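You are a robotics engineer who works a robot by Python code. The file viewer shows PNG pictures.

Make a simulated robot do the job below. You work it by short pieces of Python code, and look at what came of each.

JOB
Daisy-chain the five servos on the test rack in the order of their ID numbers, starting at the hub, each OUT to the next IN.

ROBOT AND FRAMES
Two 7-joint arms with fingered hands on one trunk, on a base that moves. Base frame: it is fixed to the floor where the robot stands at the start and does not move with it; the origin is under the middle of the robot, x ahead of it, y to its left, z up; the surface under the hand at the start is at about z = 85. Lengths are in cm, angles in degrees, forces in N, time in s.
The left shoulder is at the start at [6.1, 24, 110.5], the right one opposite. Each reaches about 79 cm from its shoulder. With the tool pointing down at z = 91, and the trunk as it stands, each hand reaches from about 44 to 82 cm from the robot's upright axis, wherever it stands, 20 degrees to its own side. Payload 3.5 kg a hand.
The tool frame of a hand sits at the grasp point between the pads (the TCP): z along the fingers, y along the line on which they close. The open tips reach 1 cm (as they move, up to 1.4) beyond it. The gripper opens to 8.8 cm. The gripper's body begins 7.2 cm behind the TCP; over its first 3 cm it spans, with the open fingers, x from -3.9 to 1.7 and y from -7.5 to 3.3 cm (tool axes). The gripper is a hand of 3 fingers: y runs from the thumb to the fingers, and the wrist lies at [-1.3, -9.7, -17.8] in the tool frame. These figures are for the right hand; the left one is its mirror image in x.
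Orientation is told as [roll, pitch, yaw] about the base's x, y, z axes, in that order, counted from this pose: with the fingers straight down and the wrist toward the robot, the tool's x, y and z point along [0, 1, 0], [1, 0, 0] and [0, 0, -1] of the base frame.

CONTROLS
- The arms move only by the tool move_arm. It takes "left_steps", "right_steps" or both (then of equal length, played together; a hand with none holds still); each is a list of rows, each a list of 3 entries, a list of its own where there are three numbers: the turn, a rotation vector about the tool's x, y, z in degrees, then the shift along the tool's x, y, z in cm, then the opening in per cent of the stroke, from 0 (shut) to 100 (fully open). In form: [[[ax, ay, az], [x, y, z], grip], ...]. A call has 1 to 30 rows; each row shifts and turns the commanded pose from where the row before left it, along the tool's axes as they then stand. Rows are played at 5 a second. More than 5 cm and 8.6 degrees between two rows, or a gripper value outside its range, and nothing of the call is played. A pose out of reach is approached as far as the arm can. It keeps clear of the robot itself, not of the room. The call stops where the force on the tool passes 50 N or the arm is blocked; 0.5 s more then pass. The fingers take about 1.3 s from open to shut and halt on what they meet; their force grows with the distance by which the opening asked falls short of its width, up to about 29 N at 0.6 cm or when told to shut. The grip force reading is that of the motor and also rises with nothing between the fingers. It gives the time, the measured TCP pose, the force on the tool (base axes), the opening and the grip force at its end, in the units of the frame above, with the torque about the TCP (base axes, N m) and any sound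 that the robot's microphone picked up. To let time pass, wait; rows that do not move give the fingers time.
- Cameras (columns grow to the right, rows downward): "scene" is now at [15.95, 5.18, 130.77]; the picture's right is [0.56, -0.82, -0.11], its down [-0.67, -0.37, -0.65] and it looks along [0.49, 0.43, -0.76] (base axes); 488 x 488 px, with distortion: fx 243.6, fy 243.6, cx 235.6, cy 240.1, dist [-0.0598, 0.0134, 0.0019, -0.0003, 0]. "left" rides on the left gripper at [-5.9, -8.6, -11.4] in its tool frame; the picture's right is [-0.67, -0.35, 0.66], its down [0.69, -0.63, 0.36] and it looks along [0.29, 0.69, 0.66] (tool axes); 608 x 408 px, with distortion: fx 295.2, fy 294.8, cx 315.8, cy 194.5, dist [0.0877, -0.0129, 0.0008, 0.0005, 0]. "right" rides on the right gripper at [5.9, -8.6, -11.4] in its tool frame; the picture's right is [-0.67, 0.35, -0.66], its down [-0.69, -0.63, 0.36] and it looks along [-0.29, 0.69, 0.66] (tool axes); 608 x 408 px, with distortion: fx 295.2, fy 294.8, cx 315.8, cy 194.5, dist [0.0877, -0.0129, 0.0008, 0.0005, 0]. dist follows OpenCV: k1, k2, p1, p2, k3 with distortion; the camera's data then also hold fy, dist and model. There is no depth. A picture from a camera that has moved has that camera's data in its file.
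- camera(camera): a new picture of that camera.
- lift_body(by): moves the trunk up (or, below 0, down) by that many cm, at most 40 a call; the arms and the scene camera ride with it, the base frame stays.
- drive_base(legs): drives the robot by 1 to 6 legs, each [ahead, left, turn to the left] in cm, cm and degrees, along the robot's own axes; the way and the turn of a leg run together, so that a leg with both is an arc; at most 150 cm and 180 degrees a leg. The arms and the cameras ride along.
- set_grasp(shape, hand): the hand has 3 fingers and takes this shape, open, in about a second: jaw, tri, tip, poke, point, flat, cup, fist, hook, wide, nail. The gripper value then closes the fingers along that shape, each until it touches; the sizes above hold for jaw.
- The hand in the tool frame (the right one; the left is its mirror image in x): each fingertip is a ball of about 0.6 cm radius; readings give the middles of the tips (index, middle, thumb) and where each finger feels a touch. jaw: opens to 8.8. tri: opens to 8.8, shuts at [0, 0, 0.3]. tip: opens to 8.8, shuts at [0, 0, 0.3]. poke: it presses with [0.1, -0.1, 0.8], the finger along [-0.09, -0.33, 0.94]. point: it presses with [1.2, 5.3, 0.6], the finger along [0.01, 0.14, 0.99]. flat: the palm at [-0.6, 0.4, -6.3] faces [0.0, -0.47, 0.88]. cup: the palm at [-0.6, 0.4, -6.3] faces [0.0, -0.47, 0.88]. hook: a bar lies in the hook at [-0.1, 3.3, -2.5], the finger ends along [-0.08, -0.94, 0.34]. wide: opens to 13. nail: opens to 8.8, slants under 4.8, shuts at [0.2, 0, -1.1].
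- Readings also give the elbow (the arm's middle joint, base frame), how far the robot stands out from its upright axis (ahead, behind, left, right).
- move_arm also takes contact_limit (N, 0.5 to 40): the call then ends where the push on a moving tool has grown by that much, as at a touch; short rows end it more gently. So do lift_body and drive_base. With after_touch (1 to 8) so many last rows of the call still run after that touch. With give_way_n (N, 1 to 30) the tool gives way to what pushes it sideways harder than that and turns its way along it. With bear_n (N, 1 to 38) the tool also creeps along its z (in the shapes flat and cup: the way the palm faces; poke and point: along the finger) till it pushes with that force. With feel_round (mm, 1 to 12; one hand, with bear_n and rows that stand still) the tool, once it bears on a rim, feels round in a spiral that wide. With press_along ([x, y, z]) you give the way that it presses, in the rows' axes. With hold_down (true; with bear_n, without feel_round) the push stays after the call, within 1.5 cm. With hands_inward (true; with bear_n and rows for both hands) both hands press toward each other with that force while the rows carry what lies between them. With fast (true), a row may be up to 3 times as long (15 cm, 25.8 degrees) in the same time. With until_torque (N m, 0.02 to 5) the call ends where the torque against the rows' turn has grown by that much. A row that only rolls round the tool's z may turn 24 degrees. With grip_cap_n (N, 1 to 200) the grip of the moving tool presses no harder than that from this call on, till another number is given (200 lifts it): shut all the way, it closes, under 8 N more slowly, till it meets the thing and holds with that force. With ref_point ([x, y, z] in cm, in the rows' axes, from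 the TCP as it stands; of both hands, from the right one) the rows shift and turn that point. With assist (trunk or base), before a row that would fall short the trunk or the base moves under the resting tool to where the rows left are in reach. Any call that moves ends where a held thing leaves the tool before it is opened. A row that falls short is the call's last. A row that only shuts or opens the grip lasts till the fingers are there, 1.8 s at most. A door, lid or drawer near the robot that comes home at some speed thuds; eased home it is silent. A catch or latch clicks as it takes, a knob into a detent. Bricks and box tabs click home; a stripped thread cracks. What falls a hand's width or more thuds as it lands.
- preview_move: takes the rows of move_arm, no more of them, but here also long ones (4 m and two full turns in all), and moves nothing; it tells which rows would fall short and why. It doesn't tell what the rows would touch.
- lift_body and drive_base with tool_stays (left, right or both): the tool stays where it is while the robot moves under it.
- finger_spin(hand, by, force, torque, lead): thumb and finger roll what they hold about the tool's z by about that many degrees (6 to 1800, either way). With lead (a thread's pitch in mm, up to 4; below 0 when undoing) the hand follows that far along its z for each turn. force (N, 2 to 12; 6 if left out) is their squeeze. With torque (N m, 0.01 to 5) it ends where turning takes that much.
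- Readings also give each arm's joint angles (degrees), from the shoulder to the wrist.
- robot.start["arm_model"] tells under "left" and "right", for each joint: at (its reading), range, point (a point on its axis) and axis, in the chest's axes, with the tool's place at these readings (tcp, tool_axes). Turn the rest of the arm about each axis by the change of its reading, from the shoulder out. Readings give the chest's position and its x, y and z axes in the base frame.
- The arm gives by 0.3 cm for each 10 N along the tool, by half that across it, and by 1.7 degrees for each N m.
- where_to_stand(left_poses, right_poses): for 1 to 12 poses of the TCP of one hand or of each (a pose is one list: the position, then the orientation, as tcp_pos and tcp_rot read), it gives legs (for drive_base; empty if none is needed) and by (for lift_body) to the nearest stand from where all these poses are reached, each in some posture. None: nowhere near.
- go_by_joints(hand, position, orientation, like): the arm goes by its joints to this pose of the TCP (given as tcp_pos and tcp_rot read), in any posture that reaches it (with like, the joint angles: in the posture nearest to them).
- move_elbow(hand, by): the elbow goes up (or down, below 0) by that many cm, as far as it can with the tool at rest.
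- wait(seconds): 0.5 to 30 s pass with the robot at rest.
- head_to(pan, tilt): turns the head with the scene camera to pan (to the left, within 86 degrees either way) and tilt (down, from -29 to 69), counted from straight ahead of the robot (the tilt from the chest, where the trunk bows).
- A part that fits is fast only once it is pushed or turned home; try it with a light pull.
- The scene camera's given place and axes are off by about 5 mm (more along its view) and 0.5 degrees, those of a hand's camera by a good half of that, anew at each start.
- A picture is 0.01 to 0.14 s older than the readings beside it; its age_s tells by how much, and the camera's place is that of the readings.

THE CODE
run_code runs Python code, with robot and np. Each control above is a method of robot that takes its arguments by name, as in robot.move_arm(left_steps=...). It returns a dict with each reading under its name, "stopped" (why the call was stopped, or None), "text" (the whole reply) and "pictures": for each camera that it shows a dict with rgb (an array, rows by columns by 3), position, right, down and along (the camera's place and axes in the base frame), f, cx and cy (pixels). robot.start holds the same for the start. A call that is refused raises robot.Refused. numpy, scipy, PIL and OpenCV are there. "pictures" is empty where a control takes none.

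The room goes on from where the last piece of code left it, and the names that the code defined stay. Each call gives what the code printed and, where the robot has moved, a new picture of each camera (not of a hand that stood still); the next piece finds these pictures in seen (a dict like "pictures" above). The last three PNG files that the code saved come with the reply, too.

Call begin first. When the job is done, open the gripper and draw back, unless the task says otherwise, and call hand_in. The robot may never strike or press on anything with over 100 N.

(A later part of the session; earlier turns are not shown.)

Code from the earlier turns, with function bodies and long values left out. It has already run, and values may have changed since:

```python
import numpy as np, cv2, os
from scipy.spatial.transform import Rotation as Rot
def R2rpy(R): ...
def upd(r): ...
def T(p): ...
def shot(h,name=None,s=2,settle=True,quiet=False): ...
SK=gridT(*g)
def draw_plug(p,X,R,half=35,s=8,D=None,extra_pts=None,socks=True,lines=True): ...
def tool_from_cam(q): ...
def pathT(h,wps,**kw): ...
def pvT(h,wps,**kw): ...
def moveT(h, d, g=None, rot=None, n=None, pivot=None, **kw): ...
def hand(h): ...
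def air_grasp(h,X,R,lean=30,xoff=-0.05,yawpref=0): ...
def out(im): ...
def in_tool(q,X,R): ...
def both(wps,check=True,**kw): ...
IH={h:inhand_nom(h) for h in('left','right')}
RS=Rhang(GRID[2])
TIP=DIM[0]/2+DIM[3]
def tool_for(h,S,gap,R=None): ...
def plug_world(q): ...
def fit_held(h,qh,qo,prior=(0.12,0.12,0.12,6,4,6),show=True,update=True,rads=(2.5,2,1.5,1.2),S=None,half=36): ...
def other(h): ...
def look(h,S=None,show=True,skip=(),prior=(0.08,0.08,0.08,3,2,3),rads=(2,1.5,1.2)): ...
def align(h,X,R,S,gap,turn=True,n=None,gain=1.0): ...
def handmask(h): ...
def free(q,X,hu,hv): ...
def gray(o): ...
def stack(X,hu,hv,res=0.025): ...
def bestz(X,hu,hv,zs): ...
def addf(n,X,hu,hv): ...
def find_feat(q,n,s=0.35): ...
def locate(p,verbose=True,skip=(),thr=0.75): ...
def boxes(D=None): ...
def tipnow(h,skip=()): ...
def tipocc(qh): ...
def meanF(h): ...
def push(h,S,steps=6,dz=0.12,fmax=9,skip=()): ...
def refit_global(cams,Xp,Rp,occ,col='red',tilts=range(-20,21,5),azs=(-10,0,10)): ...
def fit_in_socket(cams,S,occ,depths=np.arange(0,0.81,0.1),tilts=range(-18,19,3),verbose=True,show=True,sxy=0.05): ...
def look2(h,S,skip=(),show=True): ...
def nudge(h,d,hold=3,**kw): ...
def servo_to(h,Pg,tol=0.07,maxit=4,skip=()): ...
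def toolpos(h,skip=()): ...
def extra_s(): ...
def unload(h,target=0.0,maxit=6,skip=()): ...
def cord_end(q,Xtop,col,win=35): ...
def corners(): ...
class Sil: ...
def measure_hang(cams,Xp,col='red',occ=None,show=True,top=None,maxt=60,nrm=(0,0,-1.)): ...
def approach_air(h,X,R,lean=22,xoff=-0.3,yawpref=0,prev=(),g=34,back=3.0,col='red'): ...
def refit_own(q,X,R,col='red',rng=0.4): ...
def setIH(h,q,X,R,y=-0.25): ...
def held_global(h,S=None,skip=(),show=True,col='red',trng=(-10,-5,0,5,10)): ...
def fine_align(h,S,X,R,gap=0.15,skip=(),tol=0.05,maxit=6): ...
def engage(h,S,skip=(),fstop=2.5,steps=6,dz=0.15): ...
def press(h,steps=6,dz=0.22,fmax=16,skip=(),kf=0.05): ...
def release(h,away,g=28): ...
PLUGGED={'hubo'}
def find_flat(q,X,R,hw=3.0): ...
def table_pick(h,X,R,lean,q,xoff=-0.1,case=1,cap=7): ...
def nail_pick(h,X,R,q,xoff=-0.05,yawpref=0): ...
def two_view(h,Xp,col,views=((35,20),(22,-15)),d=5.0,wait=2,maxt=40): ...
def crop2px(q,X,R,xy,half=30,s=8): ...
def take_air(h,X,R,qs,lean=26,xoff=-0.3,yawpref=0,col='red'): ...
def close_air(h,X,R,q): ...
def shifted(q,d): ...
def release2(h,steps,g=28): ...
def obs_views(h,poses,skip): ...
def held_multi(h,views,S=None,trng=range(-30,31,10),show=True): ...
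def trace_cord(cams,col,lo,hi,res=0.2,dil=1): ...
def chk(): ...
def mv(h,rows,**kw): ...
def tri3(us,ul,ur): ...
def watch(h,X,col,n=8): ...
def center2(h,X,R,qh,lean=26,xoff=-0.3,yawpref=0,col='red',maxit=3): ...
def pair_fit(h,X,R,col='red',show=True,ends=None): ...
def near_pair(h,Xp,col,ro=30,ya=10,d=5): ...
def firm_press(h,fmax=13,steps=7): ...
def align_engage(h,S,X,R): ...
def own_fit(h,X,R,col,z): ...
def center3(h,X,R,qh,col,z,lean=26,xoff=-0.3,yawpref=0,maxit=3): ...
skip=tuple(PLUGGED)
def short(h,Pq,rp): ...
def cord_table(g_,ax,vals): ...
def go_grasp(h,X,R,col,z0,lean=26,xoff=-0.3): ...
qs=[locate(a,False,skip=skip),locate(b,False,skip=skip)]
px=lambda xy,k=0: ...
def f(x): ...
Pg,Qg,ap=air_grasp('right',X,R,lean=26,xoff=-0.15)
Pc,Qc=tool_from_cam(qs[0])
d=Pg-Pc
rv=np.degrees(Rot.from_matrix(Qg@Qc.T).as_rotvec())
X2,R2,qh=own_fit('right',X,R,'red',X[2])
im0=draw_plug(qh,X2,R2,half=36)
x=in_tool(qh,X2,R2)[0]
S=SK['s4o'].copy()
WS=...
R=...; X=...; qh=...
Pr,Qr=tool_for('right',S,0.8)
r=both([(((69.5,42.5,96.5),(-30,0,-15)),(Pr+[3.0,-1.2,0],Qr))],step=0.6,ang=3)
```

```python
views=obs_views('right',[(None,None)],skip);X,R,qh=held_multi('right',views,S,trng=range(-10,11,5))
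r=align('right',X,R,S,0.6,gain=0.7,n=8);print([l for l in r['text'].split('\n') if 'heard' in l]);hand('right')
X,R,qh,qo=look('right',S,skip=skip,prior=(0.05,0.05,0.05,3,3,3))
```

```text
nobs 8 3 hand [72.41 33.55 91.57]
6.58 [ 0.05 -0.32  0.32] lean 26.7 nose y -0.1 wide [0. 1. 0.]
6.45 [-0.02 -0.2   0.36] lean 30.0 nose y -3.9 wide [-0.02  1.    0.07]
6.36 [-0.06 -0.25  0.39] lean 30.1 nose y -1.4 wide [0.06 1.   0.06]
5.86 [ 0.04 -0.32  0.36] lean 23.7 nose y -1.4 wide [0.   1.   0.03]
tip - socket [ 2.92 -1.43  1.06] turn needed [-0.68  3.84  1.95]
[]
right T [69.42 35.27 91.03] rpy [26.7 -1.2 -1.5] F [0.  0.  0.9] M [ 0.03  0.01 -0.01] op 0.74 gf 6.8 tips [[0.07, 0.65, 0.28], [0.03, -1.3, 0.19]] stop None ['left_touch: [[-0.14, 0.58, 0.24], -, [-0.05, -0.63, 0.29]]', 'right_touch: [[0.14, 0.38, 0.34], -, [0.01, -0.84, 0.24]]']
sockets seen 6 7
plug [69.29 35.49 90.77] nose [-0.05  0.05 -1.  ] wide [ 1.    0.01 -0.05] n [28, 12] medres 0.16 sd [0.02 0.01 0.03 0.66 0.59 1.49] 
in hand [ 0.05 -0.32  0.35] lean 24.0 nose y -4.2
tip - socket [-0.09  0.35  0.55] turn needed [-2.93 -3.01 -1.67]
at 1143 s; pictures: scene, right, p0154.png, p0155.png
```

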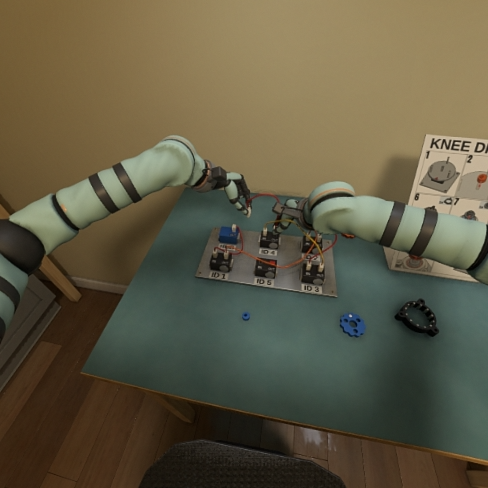

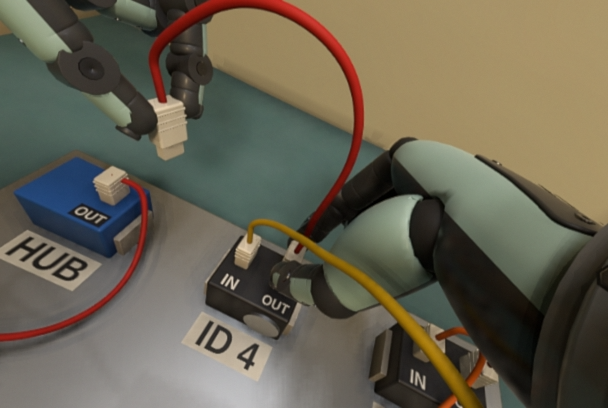

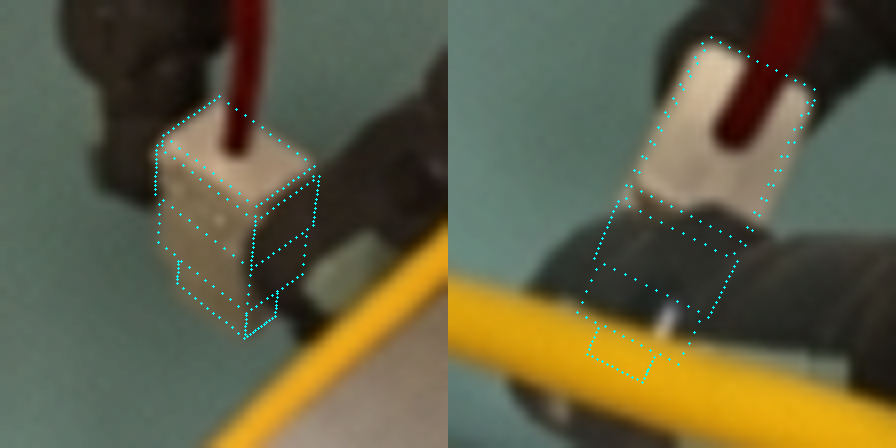

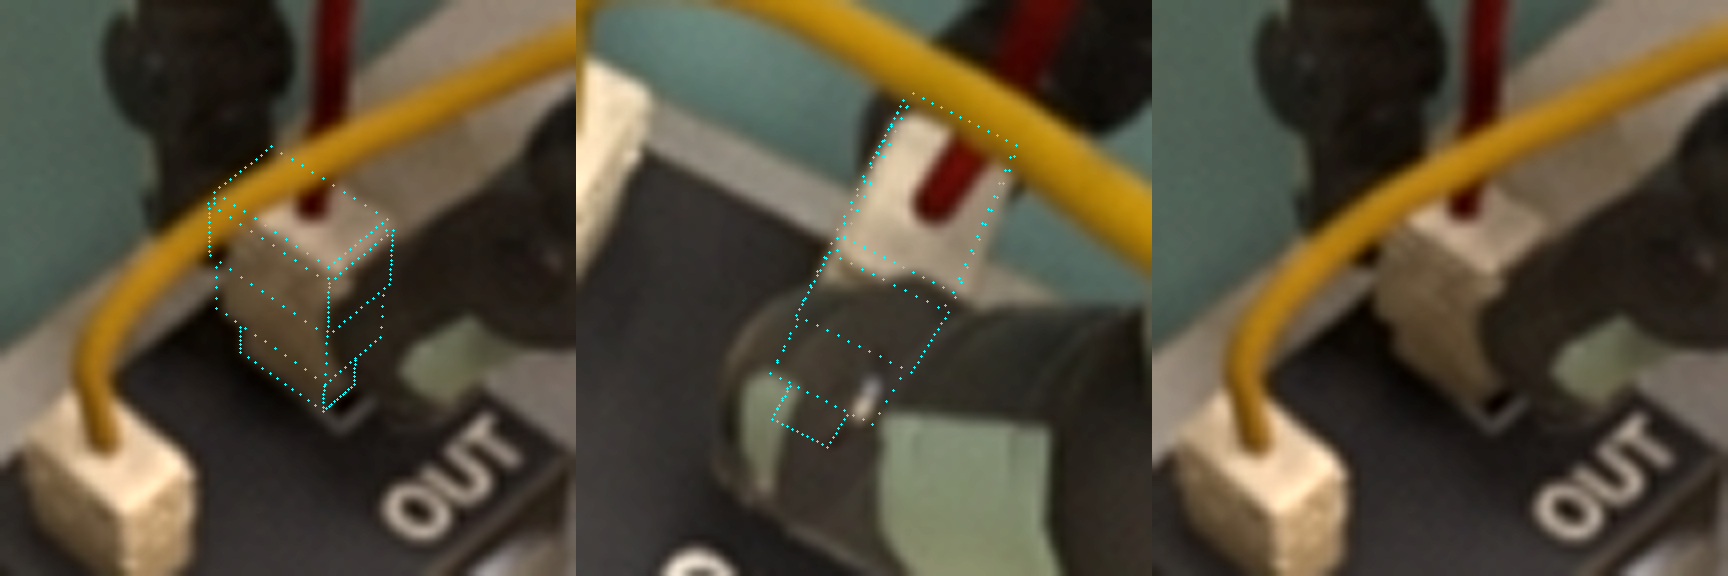

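```python
views=[(qo,qh)]+obs_views('right',[(S+[-3,8.5,5.3],(-33,0,-10))],skip)
X,R,qh=held_multi('right',views,S,trng=range(-10,11,5))
```

```text
nobs 10 6 hand [69.6  35.3  91.06]
9.09 [-0.07 -0.25  0.44] lean 25.2 nose y -4.6 wide [0.04 0.99 0.11]
8.99 [-0.01 -0.28  0.41] lean 25.2 nose y -4.5 wide [0.03 0.99 0.1 ]
8.98 [-0.06 -0.32  0.43] lean 24.6 nose y -1.5 wide [0.04 1.   0.05]
8.69 [ 0.05 -0.37  0.29] lean 22.0 nose y -4.1 wide [0.01 1.   0.08]
tip - socket [-0.04  0.28  0.41] turn needed [-1.76 -3.36 -4.11]
at 1144 s; pictures: scene, left, p0156.png
```

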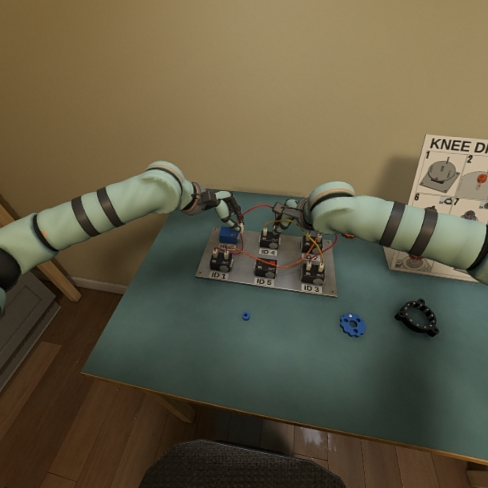

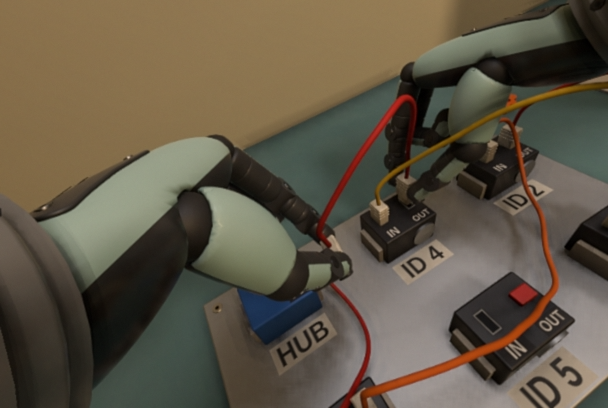

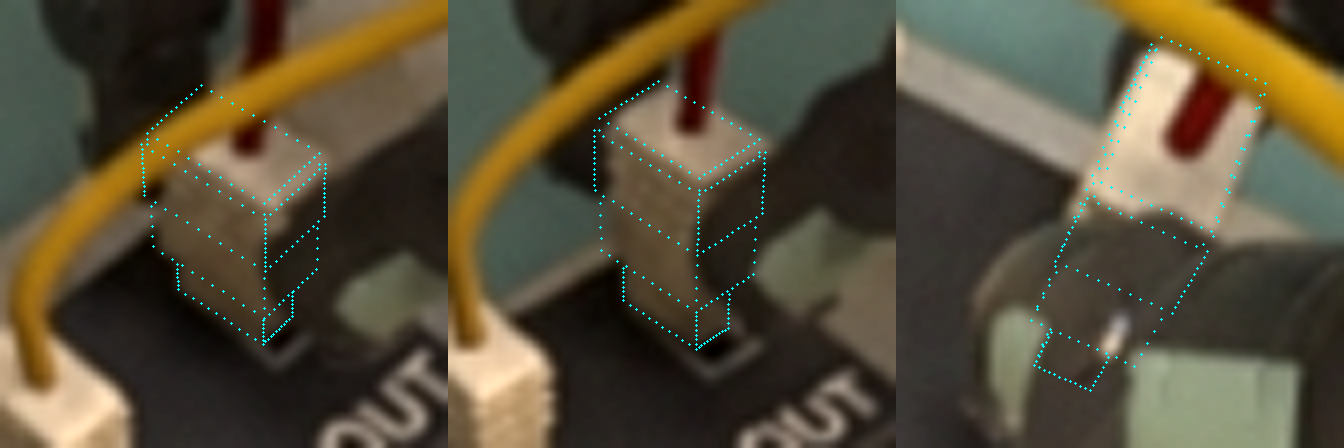

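```python
align('right',X,R,S,0.4,gain=0.6)
X,R,qh,qo=look('right',S,skip=skip,prior=(0.04,0.04,0.04,2,2,2),show=False)
t=X+R[:,0]*TIP-S
if np.linalg.norm(t[:2])>0.06:
    nudge('right',[-t[0],-t[1],min(0,0.3-t[2])]);X,R,qh,qo=look('right',S,skip=skip,prior=(0.04,0.04,0.04,2,2,2),show=False)
engage('right',S,skip,steps=8)
qh,qo=locate(shot('right',quiet=True),False,skip=skip),locate(shot('left',quiet=True),False,skip=skip)
X,R=fit_held('right',qh,qo,S=S,update=False,prior=(0.06,0.06,0.08,3,3,3),rads=(2,1.5,1.2))
```

```text
sockets seen 10 5
plug [69.31 35.07 90.68] nose [-0.02  0.01 -1.  ] wide [ 1.   -0.01 -0.02] n [38, 14] medres 0.16 sd [0.02 0.02 0.03 0.56 0.7  1.13] 
in hand [-0.07 -0.25  0.44] lean 25.6 nose y -4.2
tip - socket [-0.02 -0.13  0.45] turn needed [-0.41 -1.1  -0.49]
nudge [ 0.02  0.13 -0.15] F [ 0.09  0.31 -0.34] gf 7.2 op 0.74 touch [[0.05, 0.42, 0.26], None, [0.0, -0.83, 0.24]] []
sockets seen 10 5
plug [69.36 35.13 90.54] nose [-0.02  0.01 -1.  ] wide [ 1.   -0.01 -0.02] n [42, 13] medres 0.14 sd [0.02 0.02 0.02 0.53 0.66 1.21] 
in hand [-0.07 -0.25  0.44] lean 25.3 nose y -4.5
tip - socket [ 0.02 -0.07  0.31] turn needed [-0.65 -1.28 -0.21]
nudge [-0.    0.05 -0.15] F [-0.05 -0.2  -0.26] gf 7.2 op 0.74 touch [[0.12, 0.42, 0.28], None, [0.03, -0.8, 0.16]] []
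nudge [-0.04  0.   -0.15] F [ 0.04 -0.21 -0.24] gf 7.5 op 0.74 touch [[0.05, 0.38, 0.35], None, [-0.02, -0.87, 0.15]] []
nudge [ 0.    0.   -0.15] F [-0.17 -0.13  1.47] gf 6.9 op 0.75 touch [[0.06, 0.42, 0.24], None, [0.0, -0.71, 0.17]] []
nudge [ 0.    0.   -0.15] F [-0.16 -0.21  2.4 ] gf 7.1 op 0.78 touch [[-0.01, 0.42, 0.29], None, [-0.03, -0.83, 0.21]] []
nudge [ 0.    0.   -0.15] F [0.44 0.01 4.45] gf 8.0 op 0.78 touch [[0.13, 0.42, 0.27], None, [-0.02, -0.81, 0.29]] []
rigid tip [-0.06  0.03 -0.3 ] [ 0.44 -0.16  4.45]
plug [69.27 35.23 89.99] nose [-0.03  0.01 -1.  ] wide [ 1.   -0.07 -0.03] n [28, 12] medres 0.16 sd [0.03 0.02 0.04 1.25 1.33 1.39] 
in hand [-0.05 -0.25  0.39] lean 25.4 nose y -5.0
tip - socket [-0.08  0.03 -0.24] turn needed [-0.64 -1.76  3.15]
at 1156 s; pictures: scene, right, p0157.png
```

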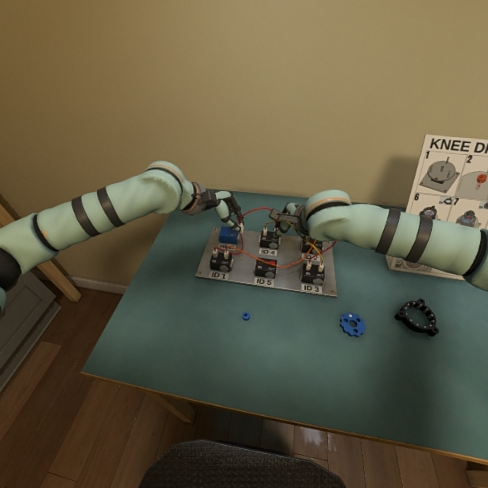

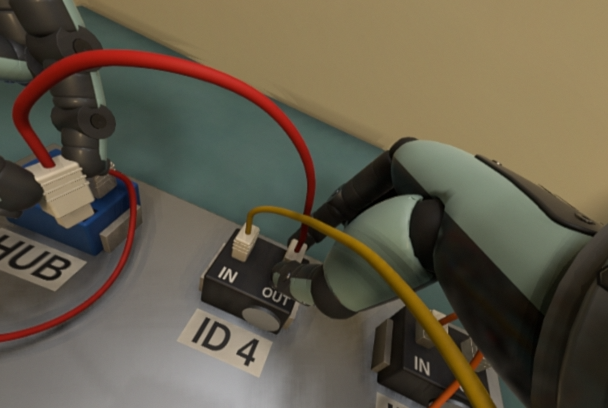

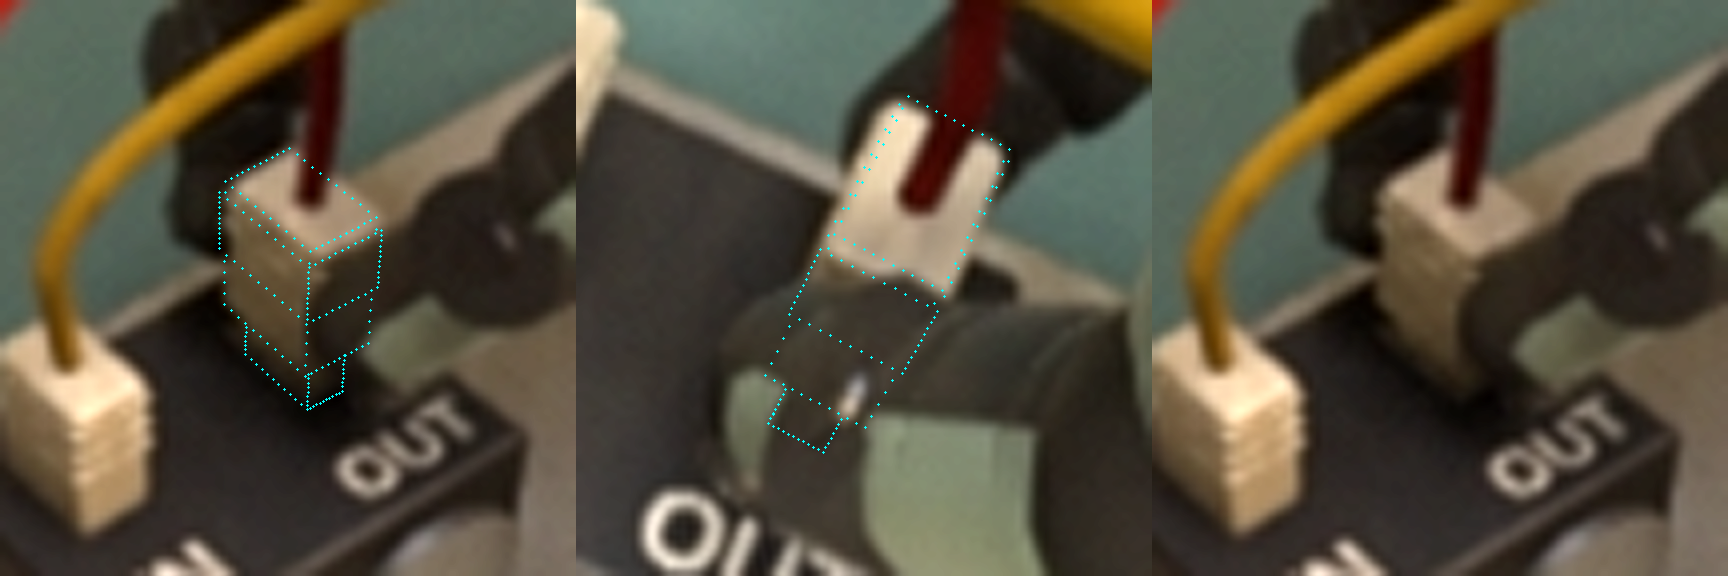

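```python
sn=firm_press('right')
qh,qo=locate(shot('right',quiet=True),False,skip=skip),locate(shot('left',quiet=True),False,skip=skip)
Xs=S+[0,0,0.82];out(np.hstack([draw_plug(q,Xs,RS,half=36) for q in(qo,qh)]+[draw_plug(qo,Xs,RS,half=36,lines=False)]))
```

```text
[ 0.36 -0.71  4.01] 12.0 [[0.28, 0.28, 0.35], None, [0.03, -0.81, 0.22]]
[ 0.77 -0.09  3.64] 16.1 [[0.11, 0.37, 0.32], None, [0.02, -0.78, 0.23]]
nudge [ 0.05 -0.   -0.22] F [-0.5   0.18  6.04] gf 15.8 op 0.54 touch [[0.16, 0.36, 0.34], None, [0.18, -0.94, 0.38]] []
   moved [ 0.11 -0.02 -0.12] F [-0.5   0.2   6.32] []
nudge [-0.03  0.   -0.22] F [0.68 0.23 8.53] gf 16.2 op 0.42 touch [[0.2, 0.42, 0.46], None, [0.05, -0.72, 0.23]] []
   moved [ 0.02 -0.1  -0.25] F [0.52 0.39 8.57] []
nudge [ 0.03  0.   -0.22] F [-0.07 -0.84  7.12] gf 15.6 op 0.42 touch [[0.14, 0.37, 0.55], None, [0.06, -0.83, 0.38]] ['heard: snap']
   moved [ 0.04 -0.02 -0.6 ] F [ 0.05 -0.75  6.99] []
nudge [ 0.   -0.04 -0.22] F [-0.44  0.69  8.81] gf 16.2 op 0.49 touch [[0.09, 0.4, 0.37], None, [0.0, -0.82, 0.33]] []
   moved [ 0.07 -0.09 -0.63] F [-0.62  0.65  8.91] []
nudge [-0.03  0.03 -0.22] F [-0.52  0.14 11.64] gf 15.9 op 0.51 touch [[0.04, 0.39, 0.31], None, [-0.03, -0.95, 0.39]] []
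   moved [ 0.08 -0.07 -0.64] F [-0.31  0.22 11.65] []
snapped True
at 1167 s; pictures: scene, right, p0158.png
```

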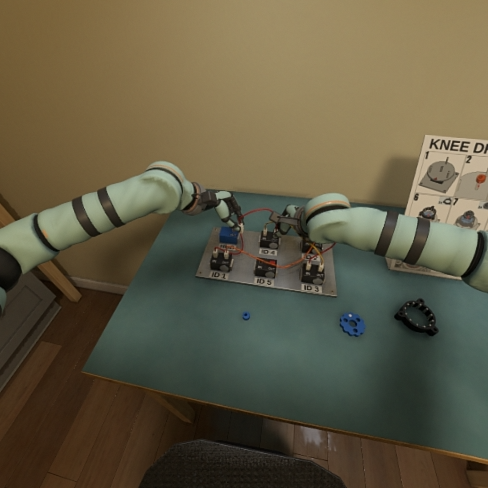

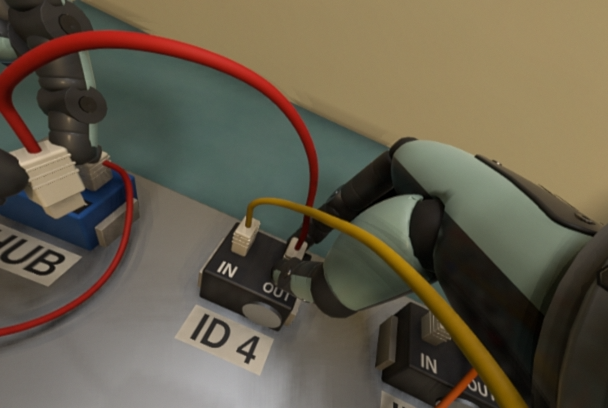

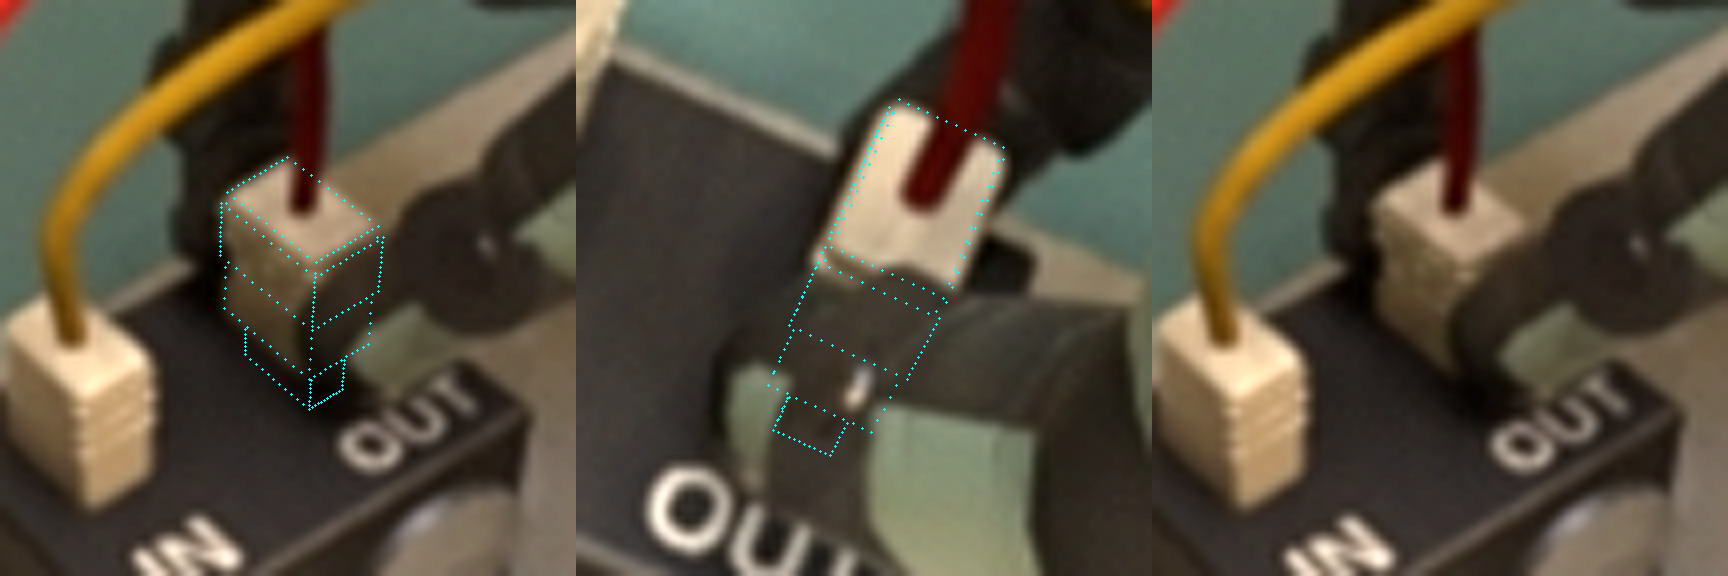

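```python
release2('right',[[0,-2.0,0.9],[3,-0.5,0.6],[3,-0.5,1.5]])
PLUGGED.add('s4o');skip=tuple(PLUGGED)
qh,qo=locate(shot('right',quiet=True),False,skip=skip),locate(shot('left',quiet=True),False,skip=skip)
X,R,x=fit_in_socket([qo,qh],S,tipocc(qh),tilts=range(-6,7,3))
```

```text
nudge [-0.01  0.01  0.48] F [1.69 0.04 3.76] gf 16.2 op 0.53 touch [[0.11, 0.49, 0.32], None, [0.02, -0.81, 0.16]] []
[]
[-0.1, 0.1, -0.7] [] None
[-0.1, -0.7, 0.2] [] None
[-0.6, 0.5, -0.8] [] None
right T [75.68 32.24 92.73] rpy [25.8 -2.9 -4.1] F [-0.37  0.69 -0.8 ] M [-0.    0.02  0.  ] op 2.66 gf 0.1 tips [[0.04, 1.74, 0.36], [0.04, -1.85, 0.19]] stop None ['left_touch: [[-0.12, 0.65, 0.23], -, [-0.1, -0.58, 0.33]]']
in socket: off [-0.04  0.07] depth 0.61 tilt u,v,yaw [-0.65 -1.58  1.82] top [-0.08  0.09  1.71] score 15.8
at 1176 s; pictures: scene, right, p0159.png
```

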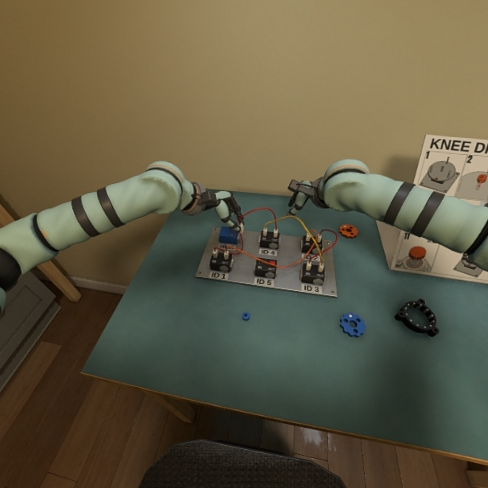

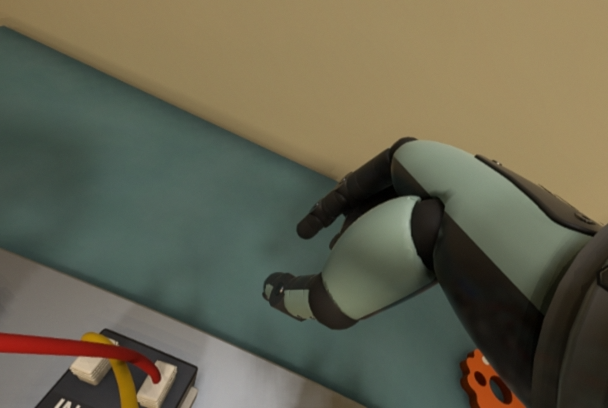

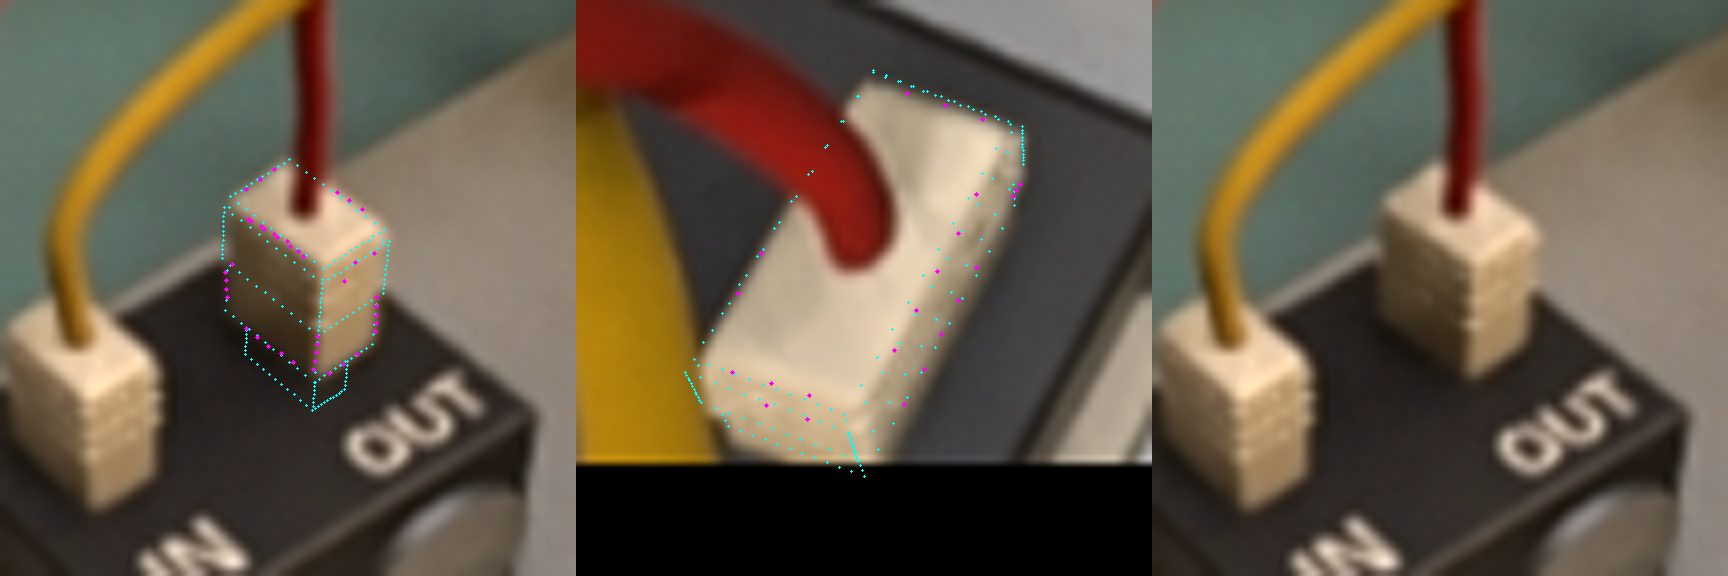

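```python
S=SK['s5i'].copy()
w=[((77,31,98),(25,0,0)),((76,29,105),(25,0,0)),((62,24,106),(28,0,5)),((53,26,103),(30,0,8)),((53.5,29,94),(32,0,8))];t=pvT('right',w);print(t)
if 'every row' in t[0]:
    r=pathT('right',w,step=2,ang=5,quiet=True);hand('right');print(T(r['right_elbow']),[l for l in r['text'].split('\n') if 'heard' in l])
    IH['left']=(np.array([0.1,-0.05,0.62]),IH['left'][1])
    Pl,Ql=tool_for('left',S,1.0);print(Pl,R2rpy(Ql))
    w=[((64.5,40.5,94.5),(-28,0,-5)),(Pl+[2.5,0.3,0.3],Ql)];print(pvT('left',w))
    r=pathT('left',w,step=0.8,ang=3,quiet=True);hand('left');print([l for l in r['text'].split('\n') if 'heard' in l])
    views=obs_views('left',[(None,None)],skip);X,R,qh=held_multi('left',views,S,trng=range(-15,16,5))
```

```text
['every row is in reach']
right T [53.47 29.17 93.9 ] rpy [32.1  0.1  8.2] F [0.22 0.02 1.4 ] M [-0.01 -0.01 -0.03] op 2.66 gf 0.2 tips [[0.04, 1.74, 0.36], [0.04, -1.85, 0.19]] stop None ['left_touch: [[-0.08, 0.58, 0.29], -, [-0.21, -0.63, 0.24]]']
[ 37.83 -10.41 110.9 ] []
[60.4  38.15 91.83] [-26.08   0.38   0.78]
['every row is in reach']
left T [62.94 38.38 92.27] rpy [-26.2   0.    0.7] F [-0.02 -0.32 -0.5 ] M [ 0.   -0.02  0.  ] op 0.64 gf 6.6 tips [[-0.11, 0.87, 0.38], [-0.1, -1.01, 0.26]] stop None ['left_touch: [[-0.16, 0.6, 0.3], -, [-0.11, -0.59, 0.3]]']
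[]
nobs 9 9 hand [63.01 38.47 92.26]
5.77 [-0.15 -0.32  0.61] lean 17.6 nose y -5.4 wide [0.02 1.   0.09]
5.39 [ 0.03 -0.13  0.77] lean 22.7 nose y 0.5 wide [-0.03  1.    0.01]
5.27 [ 0.04 -0.12  0.77] lean 23.0 nose y 0.2 wide [-0.03  1.    0.01]
5.25 [ 0.08 -0.07  0.79] lean 22.7 nose y 0.1 wide [-0.03  1.    0.01]
tip - socket [ 2.21 -0.12  1.58] turn needed [ 8.57 -5.41 -0.61]
at 1185 s; pictures: scene, right, left, p0160.png
```

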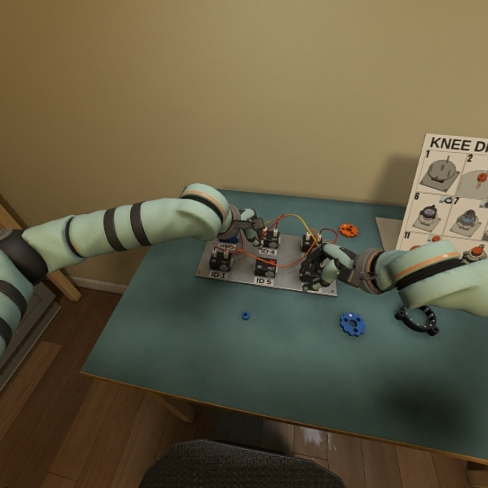

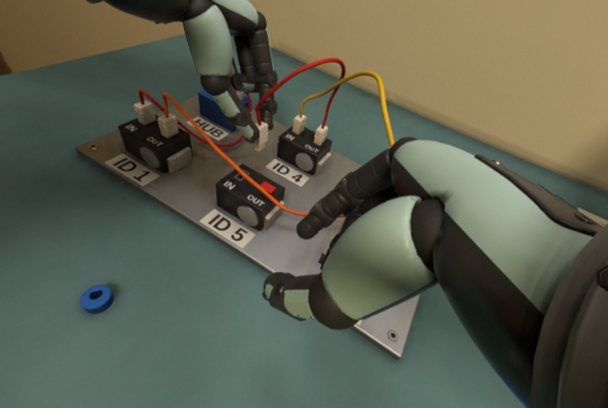

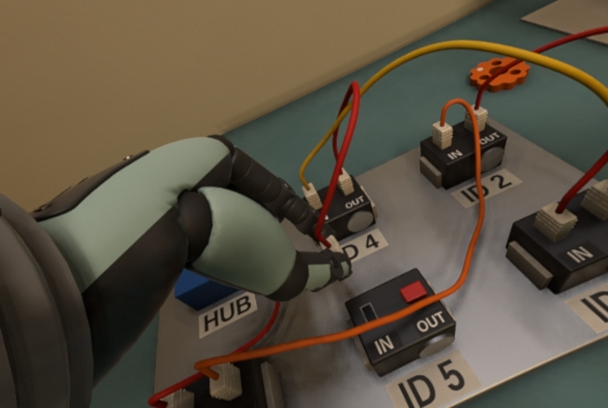

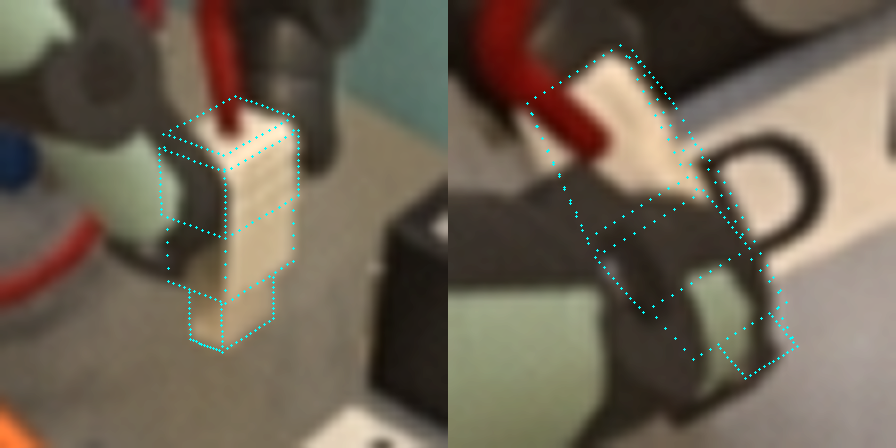

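```python
pathT('right',[((53.5,27.5,102.5),(36,0,20))],step=2,ang=5,quiet=True)
views+=obs_views('left',[((60,26.5,102.5),(42,0,40))],skip);X,R,qh=held_multi('left',views,S,trng=range(-15,16,5))
```

```text
nobs 6 9 hand [63.03 38.47 92.25]
9.33 [-0.   -0.16  0.75] lean 22.6 nose y -1.4 wide [-0.02  1.    0.03]
9.08 [-0.02 -0.18  0.74] lean 22.6 nose y 0.3 wide [-0.03  1.    0.01]
9.06 [-0.02 -0.18  0.74] lean 22.7 nose y 0.5 wide [-0.03  1.    0.  ]
9.05 [-0.02 -0.18  0.74] lean 22.6 nose y 0.4 wide [-0.03  1.    0.01]
tip - socket [2.49 0.07 1.36] turn needed [ 3.58 -1.37 -0.03]
at 1189 s; pictures: scene, right, p0161.png
```

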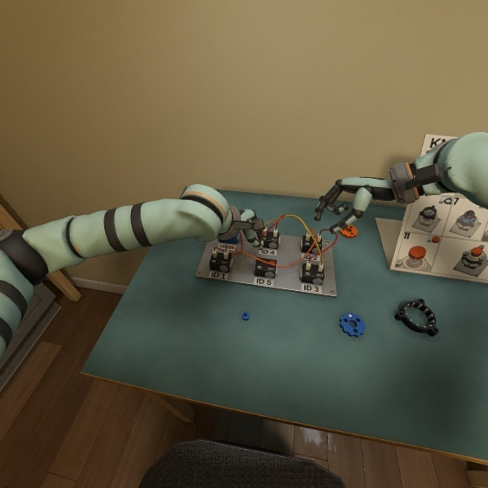

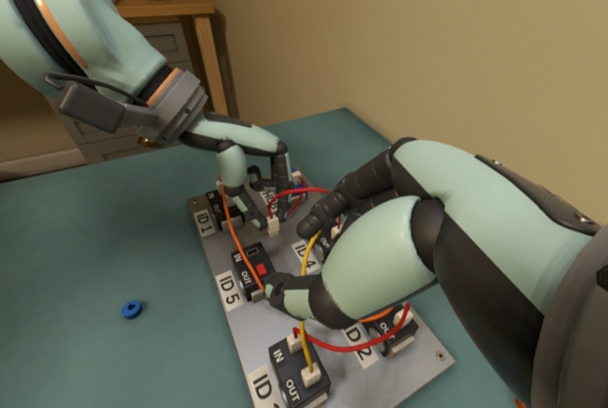

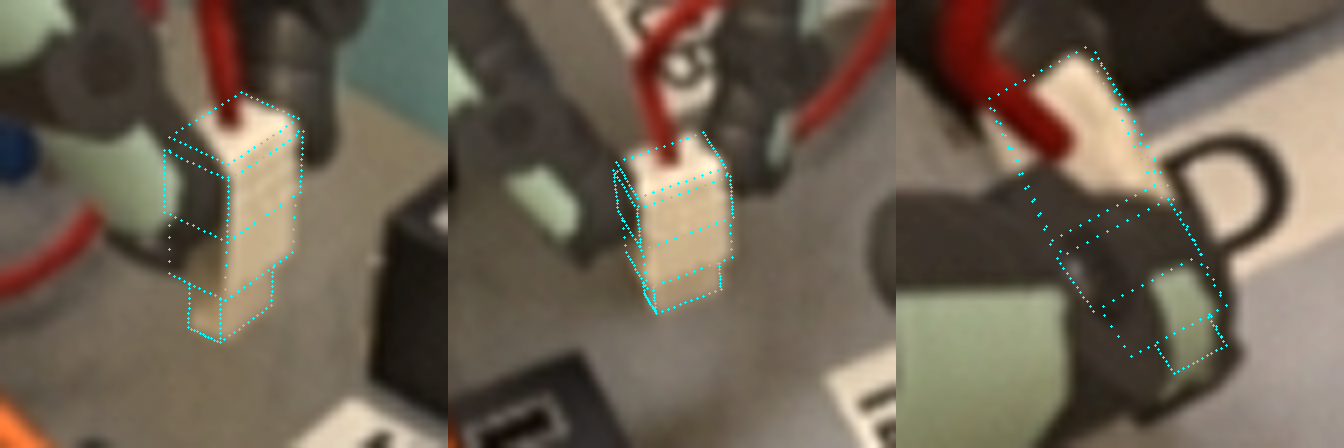

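```python
align('left',X,R,S+[2.2,0,0],0.55,gain=0.9)
t,q=tipnow('left',skip);r=moveT('left',S+[0,0,0.5]-t,n=6);print([l for l in r['text'].split('\n') if 'heard' in l]);hand('left')
X,R,qh,qo=look('left',S,skip=skip,prior=(0.04,0.04,0.04,2,2,2))
```

```text
[]
left T [60.69 38.3  91.49] rpy [-22.9  -1.1   0.8] F [ 0.   -0.54  0.2 ] M [0.03 0.01 0.01] op 0.42 gf 6.5 tips [[-0.06, 0.95, 0.37], [0.01, -0.95, 0.3]] stop None ['left_touch: [[-0.07, 0.62, 0.4], -, [0.05, -0.57, 0.33]]']
sockets seen 5 10
plug [60.47 38.06 90.7 ] nose [ 0.03 -0.03 -1.  ] wide [ 1.   -0.    0.03] n [39, 12] medres 0.17 sd [0.02 0.01 0.02 0.9  0.95 1.37] 
in hand [ 0.03 -0.14  0.75] lean 21.1 nose y 0.7
tip - socket [0.17 0.05 0.48] turn needed [ 1.81  1.8  -0.68]
at 1192 s; pictures: scene, left, p0162.png
```

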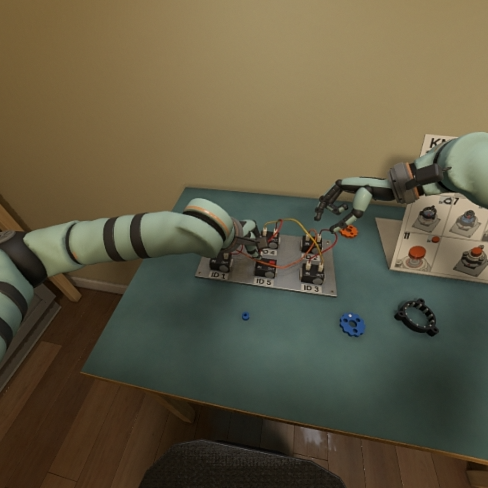

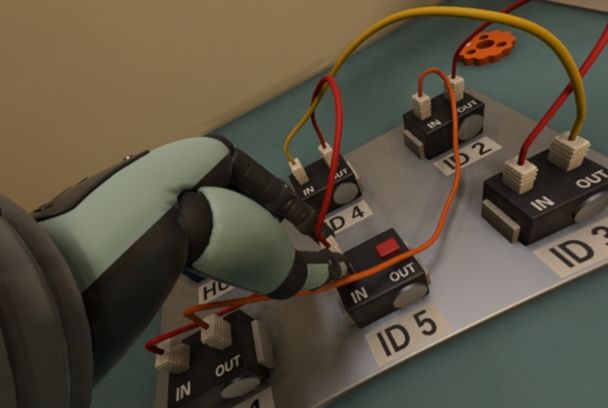

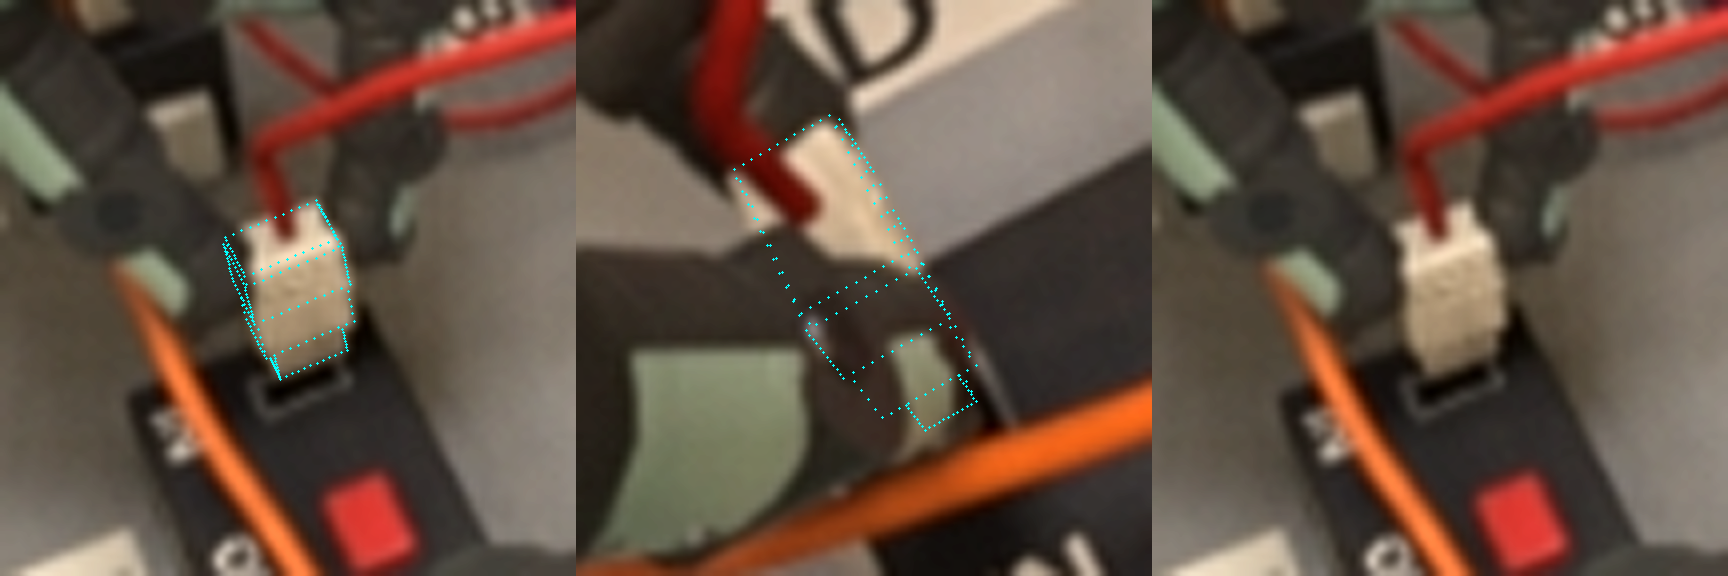

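```python
X,R=align_engage('left',S,X,R)
```

```text
sockets seen 5 11
plug [60.25 37.91 90.64] nose [ 0.04 -0.   -1.  ] wide [ 1.   -0.01  0.04] n [34, 11] medres 0.14 sd [0.02 0.01 0.02 0.77 1.29 1.59] 
in hand [ 0.03 -0.13  0.75] lean 21.1 nose y 2.5
tip - socket [-0.04 -0.06  0.42] turn needed [ 0.21  2.22 -0.24]
nudge [ 0.04  0.06 -0.12] F [ 0.16 -0.08 -0.27] gf 7.4 op 0.4 touch [[-0.11, 0.64, 0.39], None, [-0.07, -0.55, 0.33]] []
sockets seen 5 9
plug [60.36 37.99 90.48] nose [ 0.05  0.01 -1.  ] wide [ 1.   -0.03  0.05] n [35, 12] medres 0.18 sd [0.02 0.01 0.02 0.77 1.18 1.45] 
in hand [ 0.04 -0.13  0.75] lean 21.6 nose y 2.9
tip - socket [0.08 0.04 0.26] turn needed [-0.37  2.62  0.92]
nudge [-0.06 -0.   -0.15] F [-0.14 -0.3   0.58] gf 7.2 op 0.4 touch [[-0.14, 0.51, 0.36], None, [0.08, -0.59, 0.29]] []
nudge [ 0.   -0.07 -0.15] F [0.42 0.12 1.65] gf 7.0 op 0.4 touch [[-0.13, 0.63, 0.45], None, [0.05, -0.55, 0.3]] []
nudge [ 0.08 -0.   -0.15] F [-0.23  0.21  3.37] gf 7.2 op 0.4 touch [[-0.03, 0.63, 0.46], None, [-0.02, -0.61, 0.33]] []
rigid tip [-0.02  0.11 -0.07] [0.01 0.19 3.68]
plug [60.29 38.05 90.17] nose [-0.04 -0.01 -1.  ] wide [ 1.   -0.03 -0.04] n [28, 8] medres 0.10 sd [0.02 0.02 0.03 1.24 1.02 2.32] 
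in hand [ 0.03 -0.09  0.73] lean 20.7 nose y -1.9
tip - socket [-0.11  0.08 -0.05] turn needed [ 0.55 -2.1   0.64]
at 1201 s; pictures: scene, left, p0163.png
```

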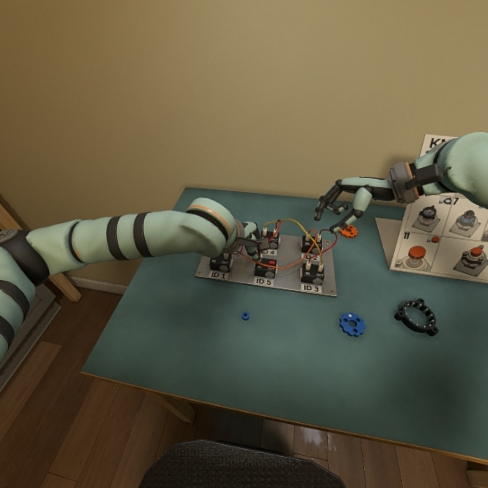

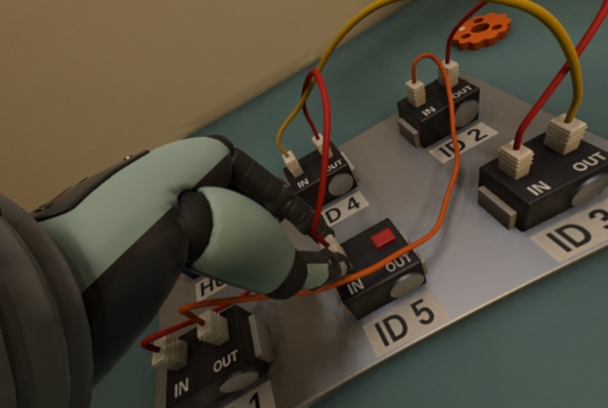

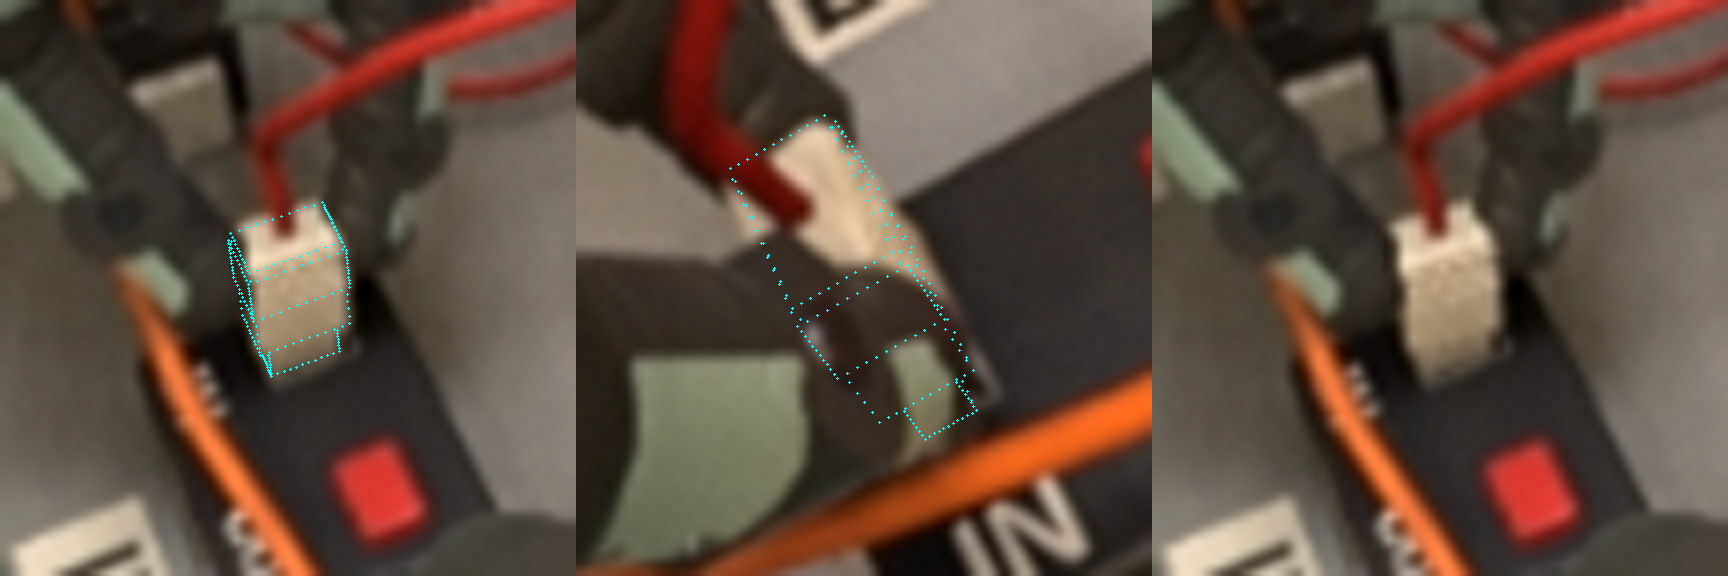

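```python
nudge('left',[0,0,0.45]);
w=[((54,27.5,102.5),(36,0,25)),((54.5,30.5,94.5),(32,0,32))];print(pvT('right',w))
v0=obs_views('left',[(None,None)],skip)
pathT('right',w[:1],step=2,ang=5,quiet=True)
views=v0+obs_views('left',[w[1]],skip);X,R,qh=held_multi('left',views,S,trng=range(-6,7,3))
```

```text
nudge [0.   0.   0.45] F [ 0.05 -0.22  0.08] gf 6.9 op 0.43 touch [[0.01, 0.67, 0.39], None, [0.04, -0.58, 0.32]] []
['every row is in reach']
nobs 5 10 hand [60.41 38.25 91.14]
nobs 6 9 hand [60.42 38.26 91.13]
9.45 [ 0.09 -0.13  0.77] lean 17.9 nose y -0.5 wide [-0.03  1.    0.02]
9.41 [ 0.05 -0.16  0.74] lean 17.5 nose y -0.5 wide [-0.01  1.    0.01]
9.39 [ 0.1  -0.13  0.77] lean 17.5 nose y -0.4 wide [-0.04  1.    0.02]
9.30 [ 0.05 -0.16  0.74] lean 17.4 nose y -0.1 wide [-0.02  1.    0.01]
tip - socket [-0.09  0.01  0.16] turn needed [ 3.34 -0.73  1.44]
at 1206 s; pictures: scene, right, p0164.png
```

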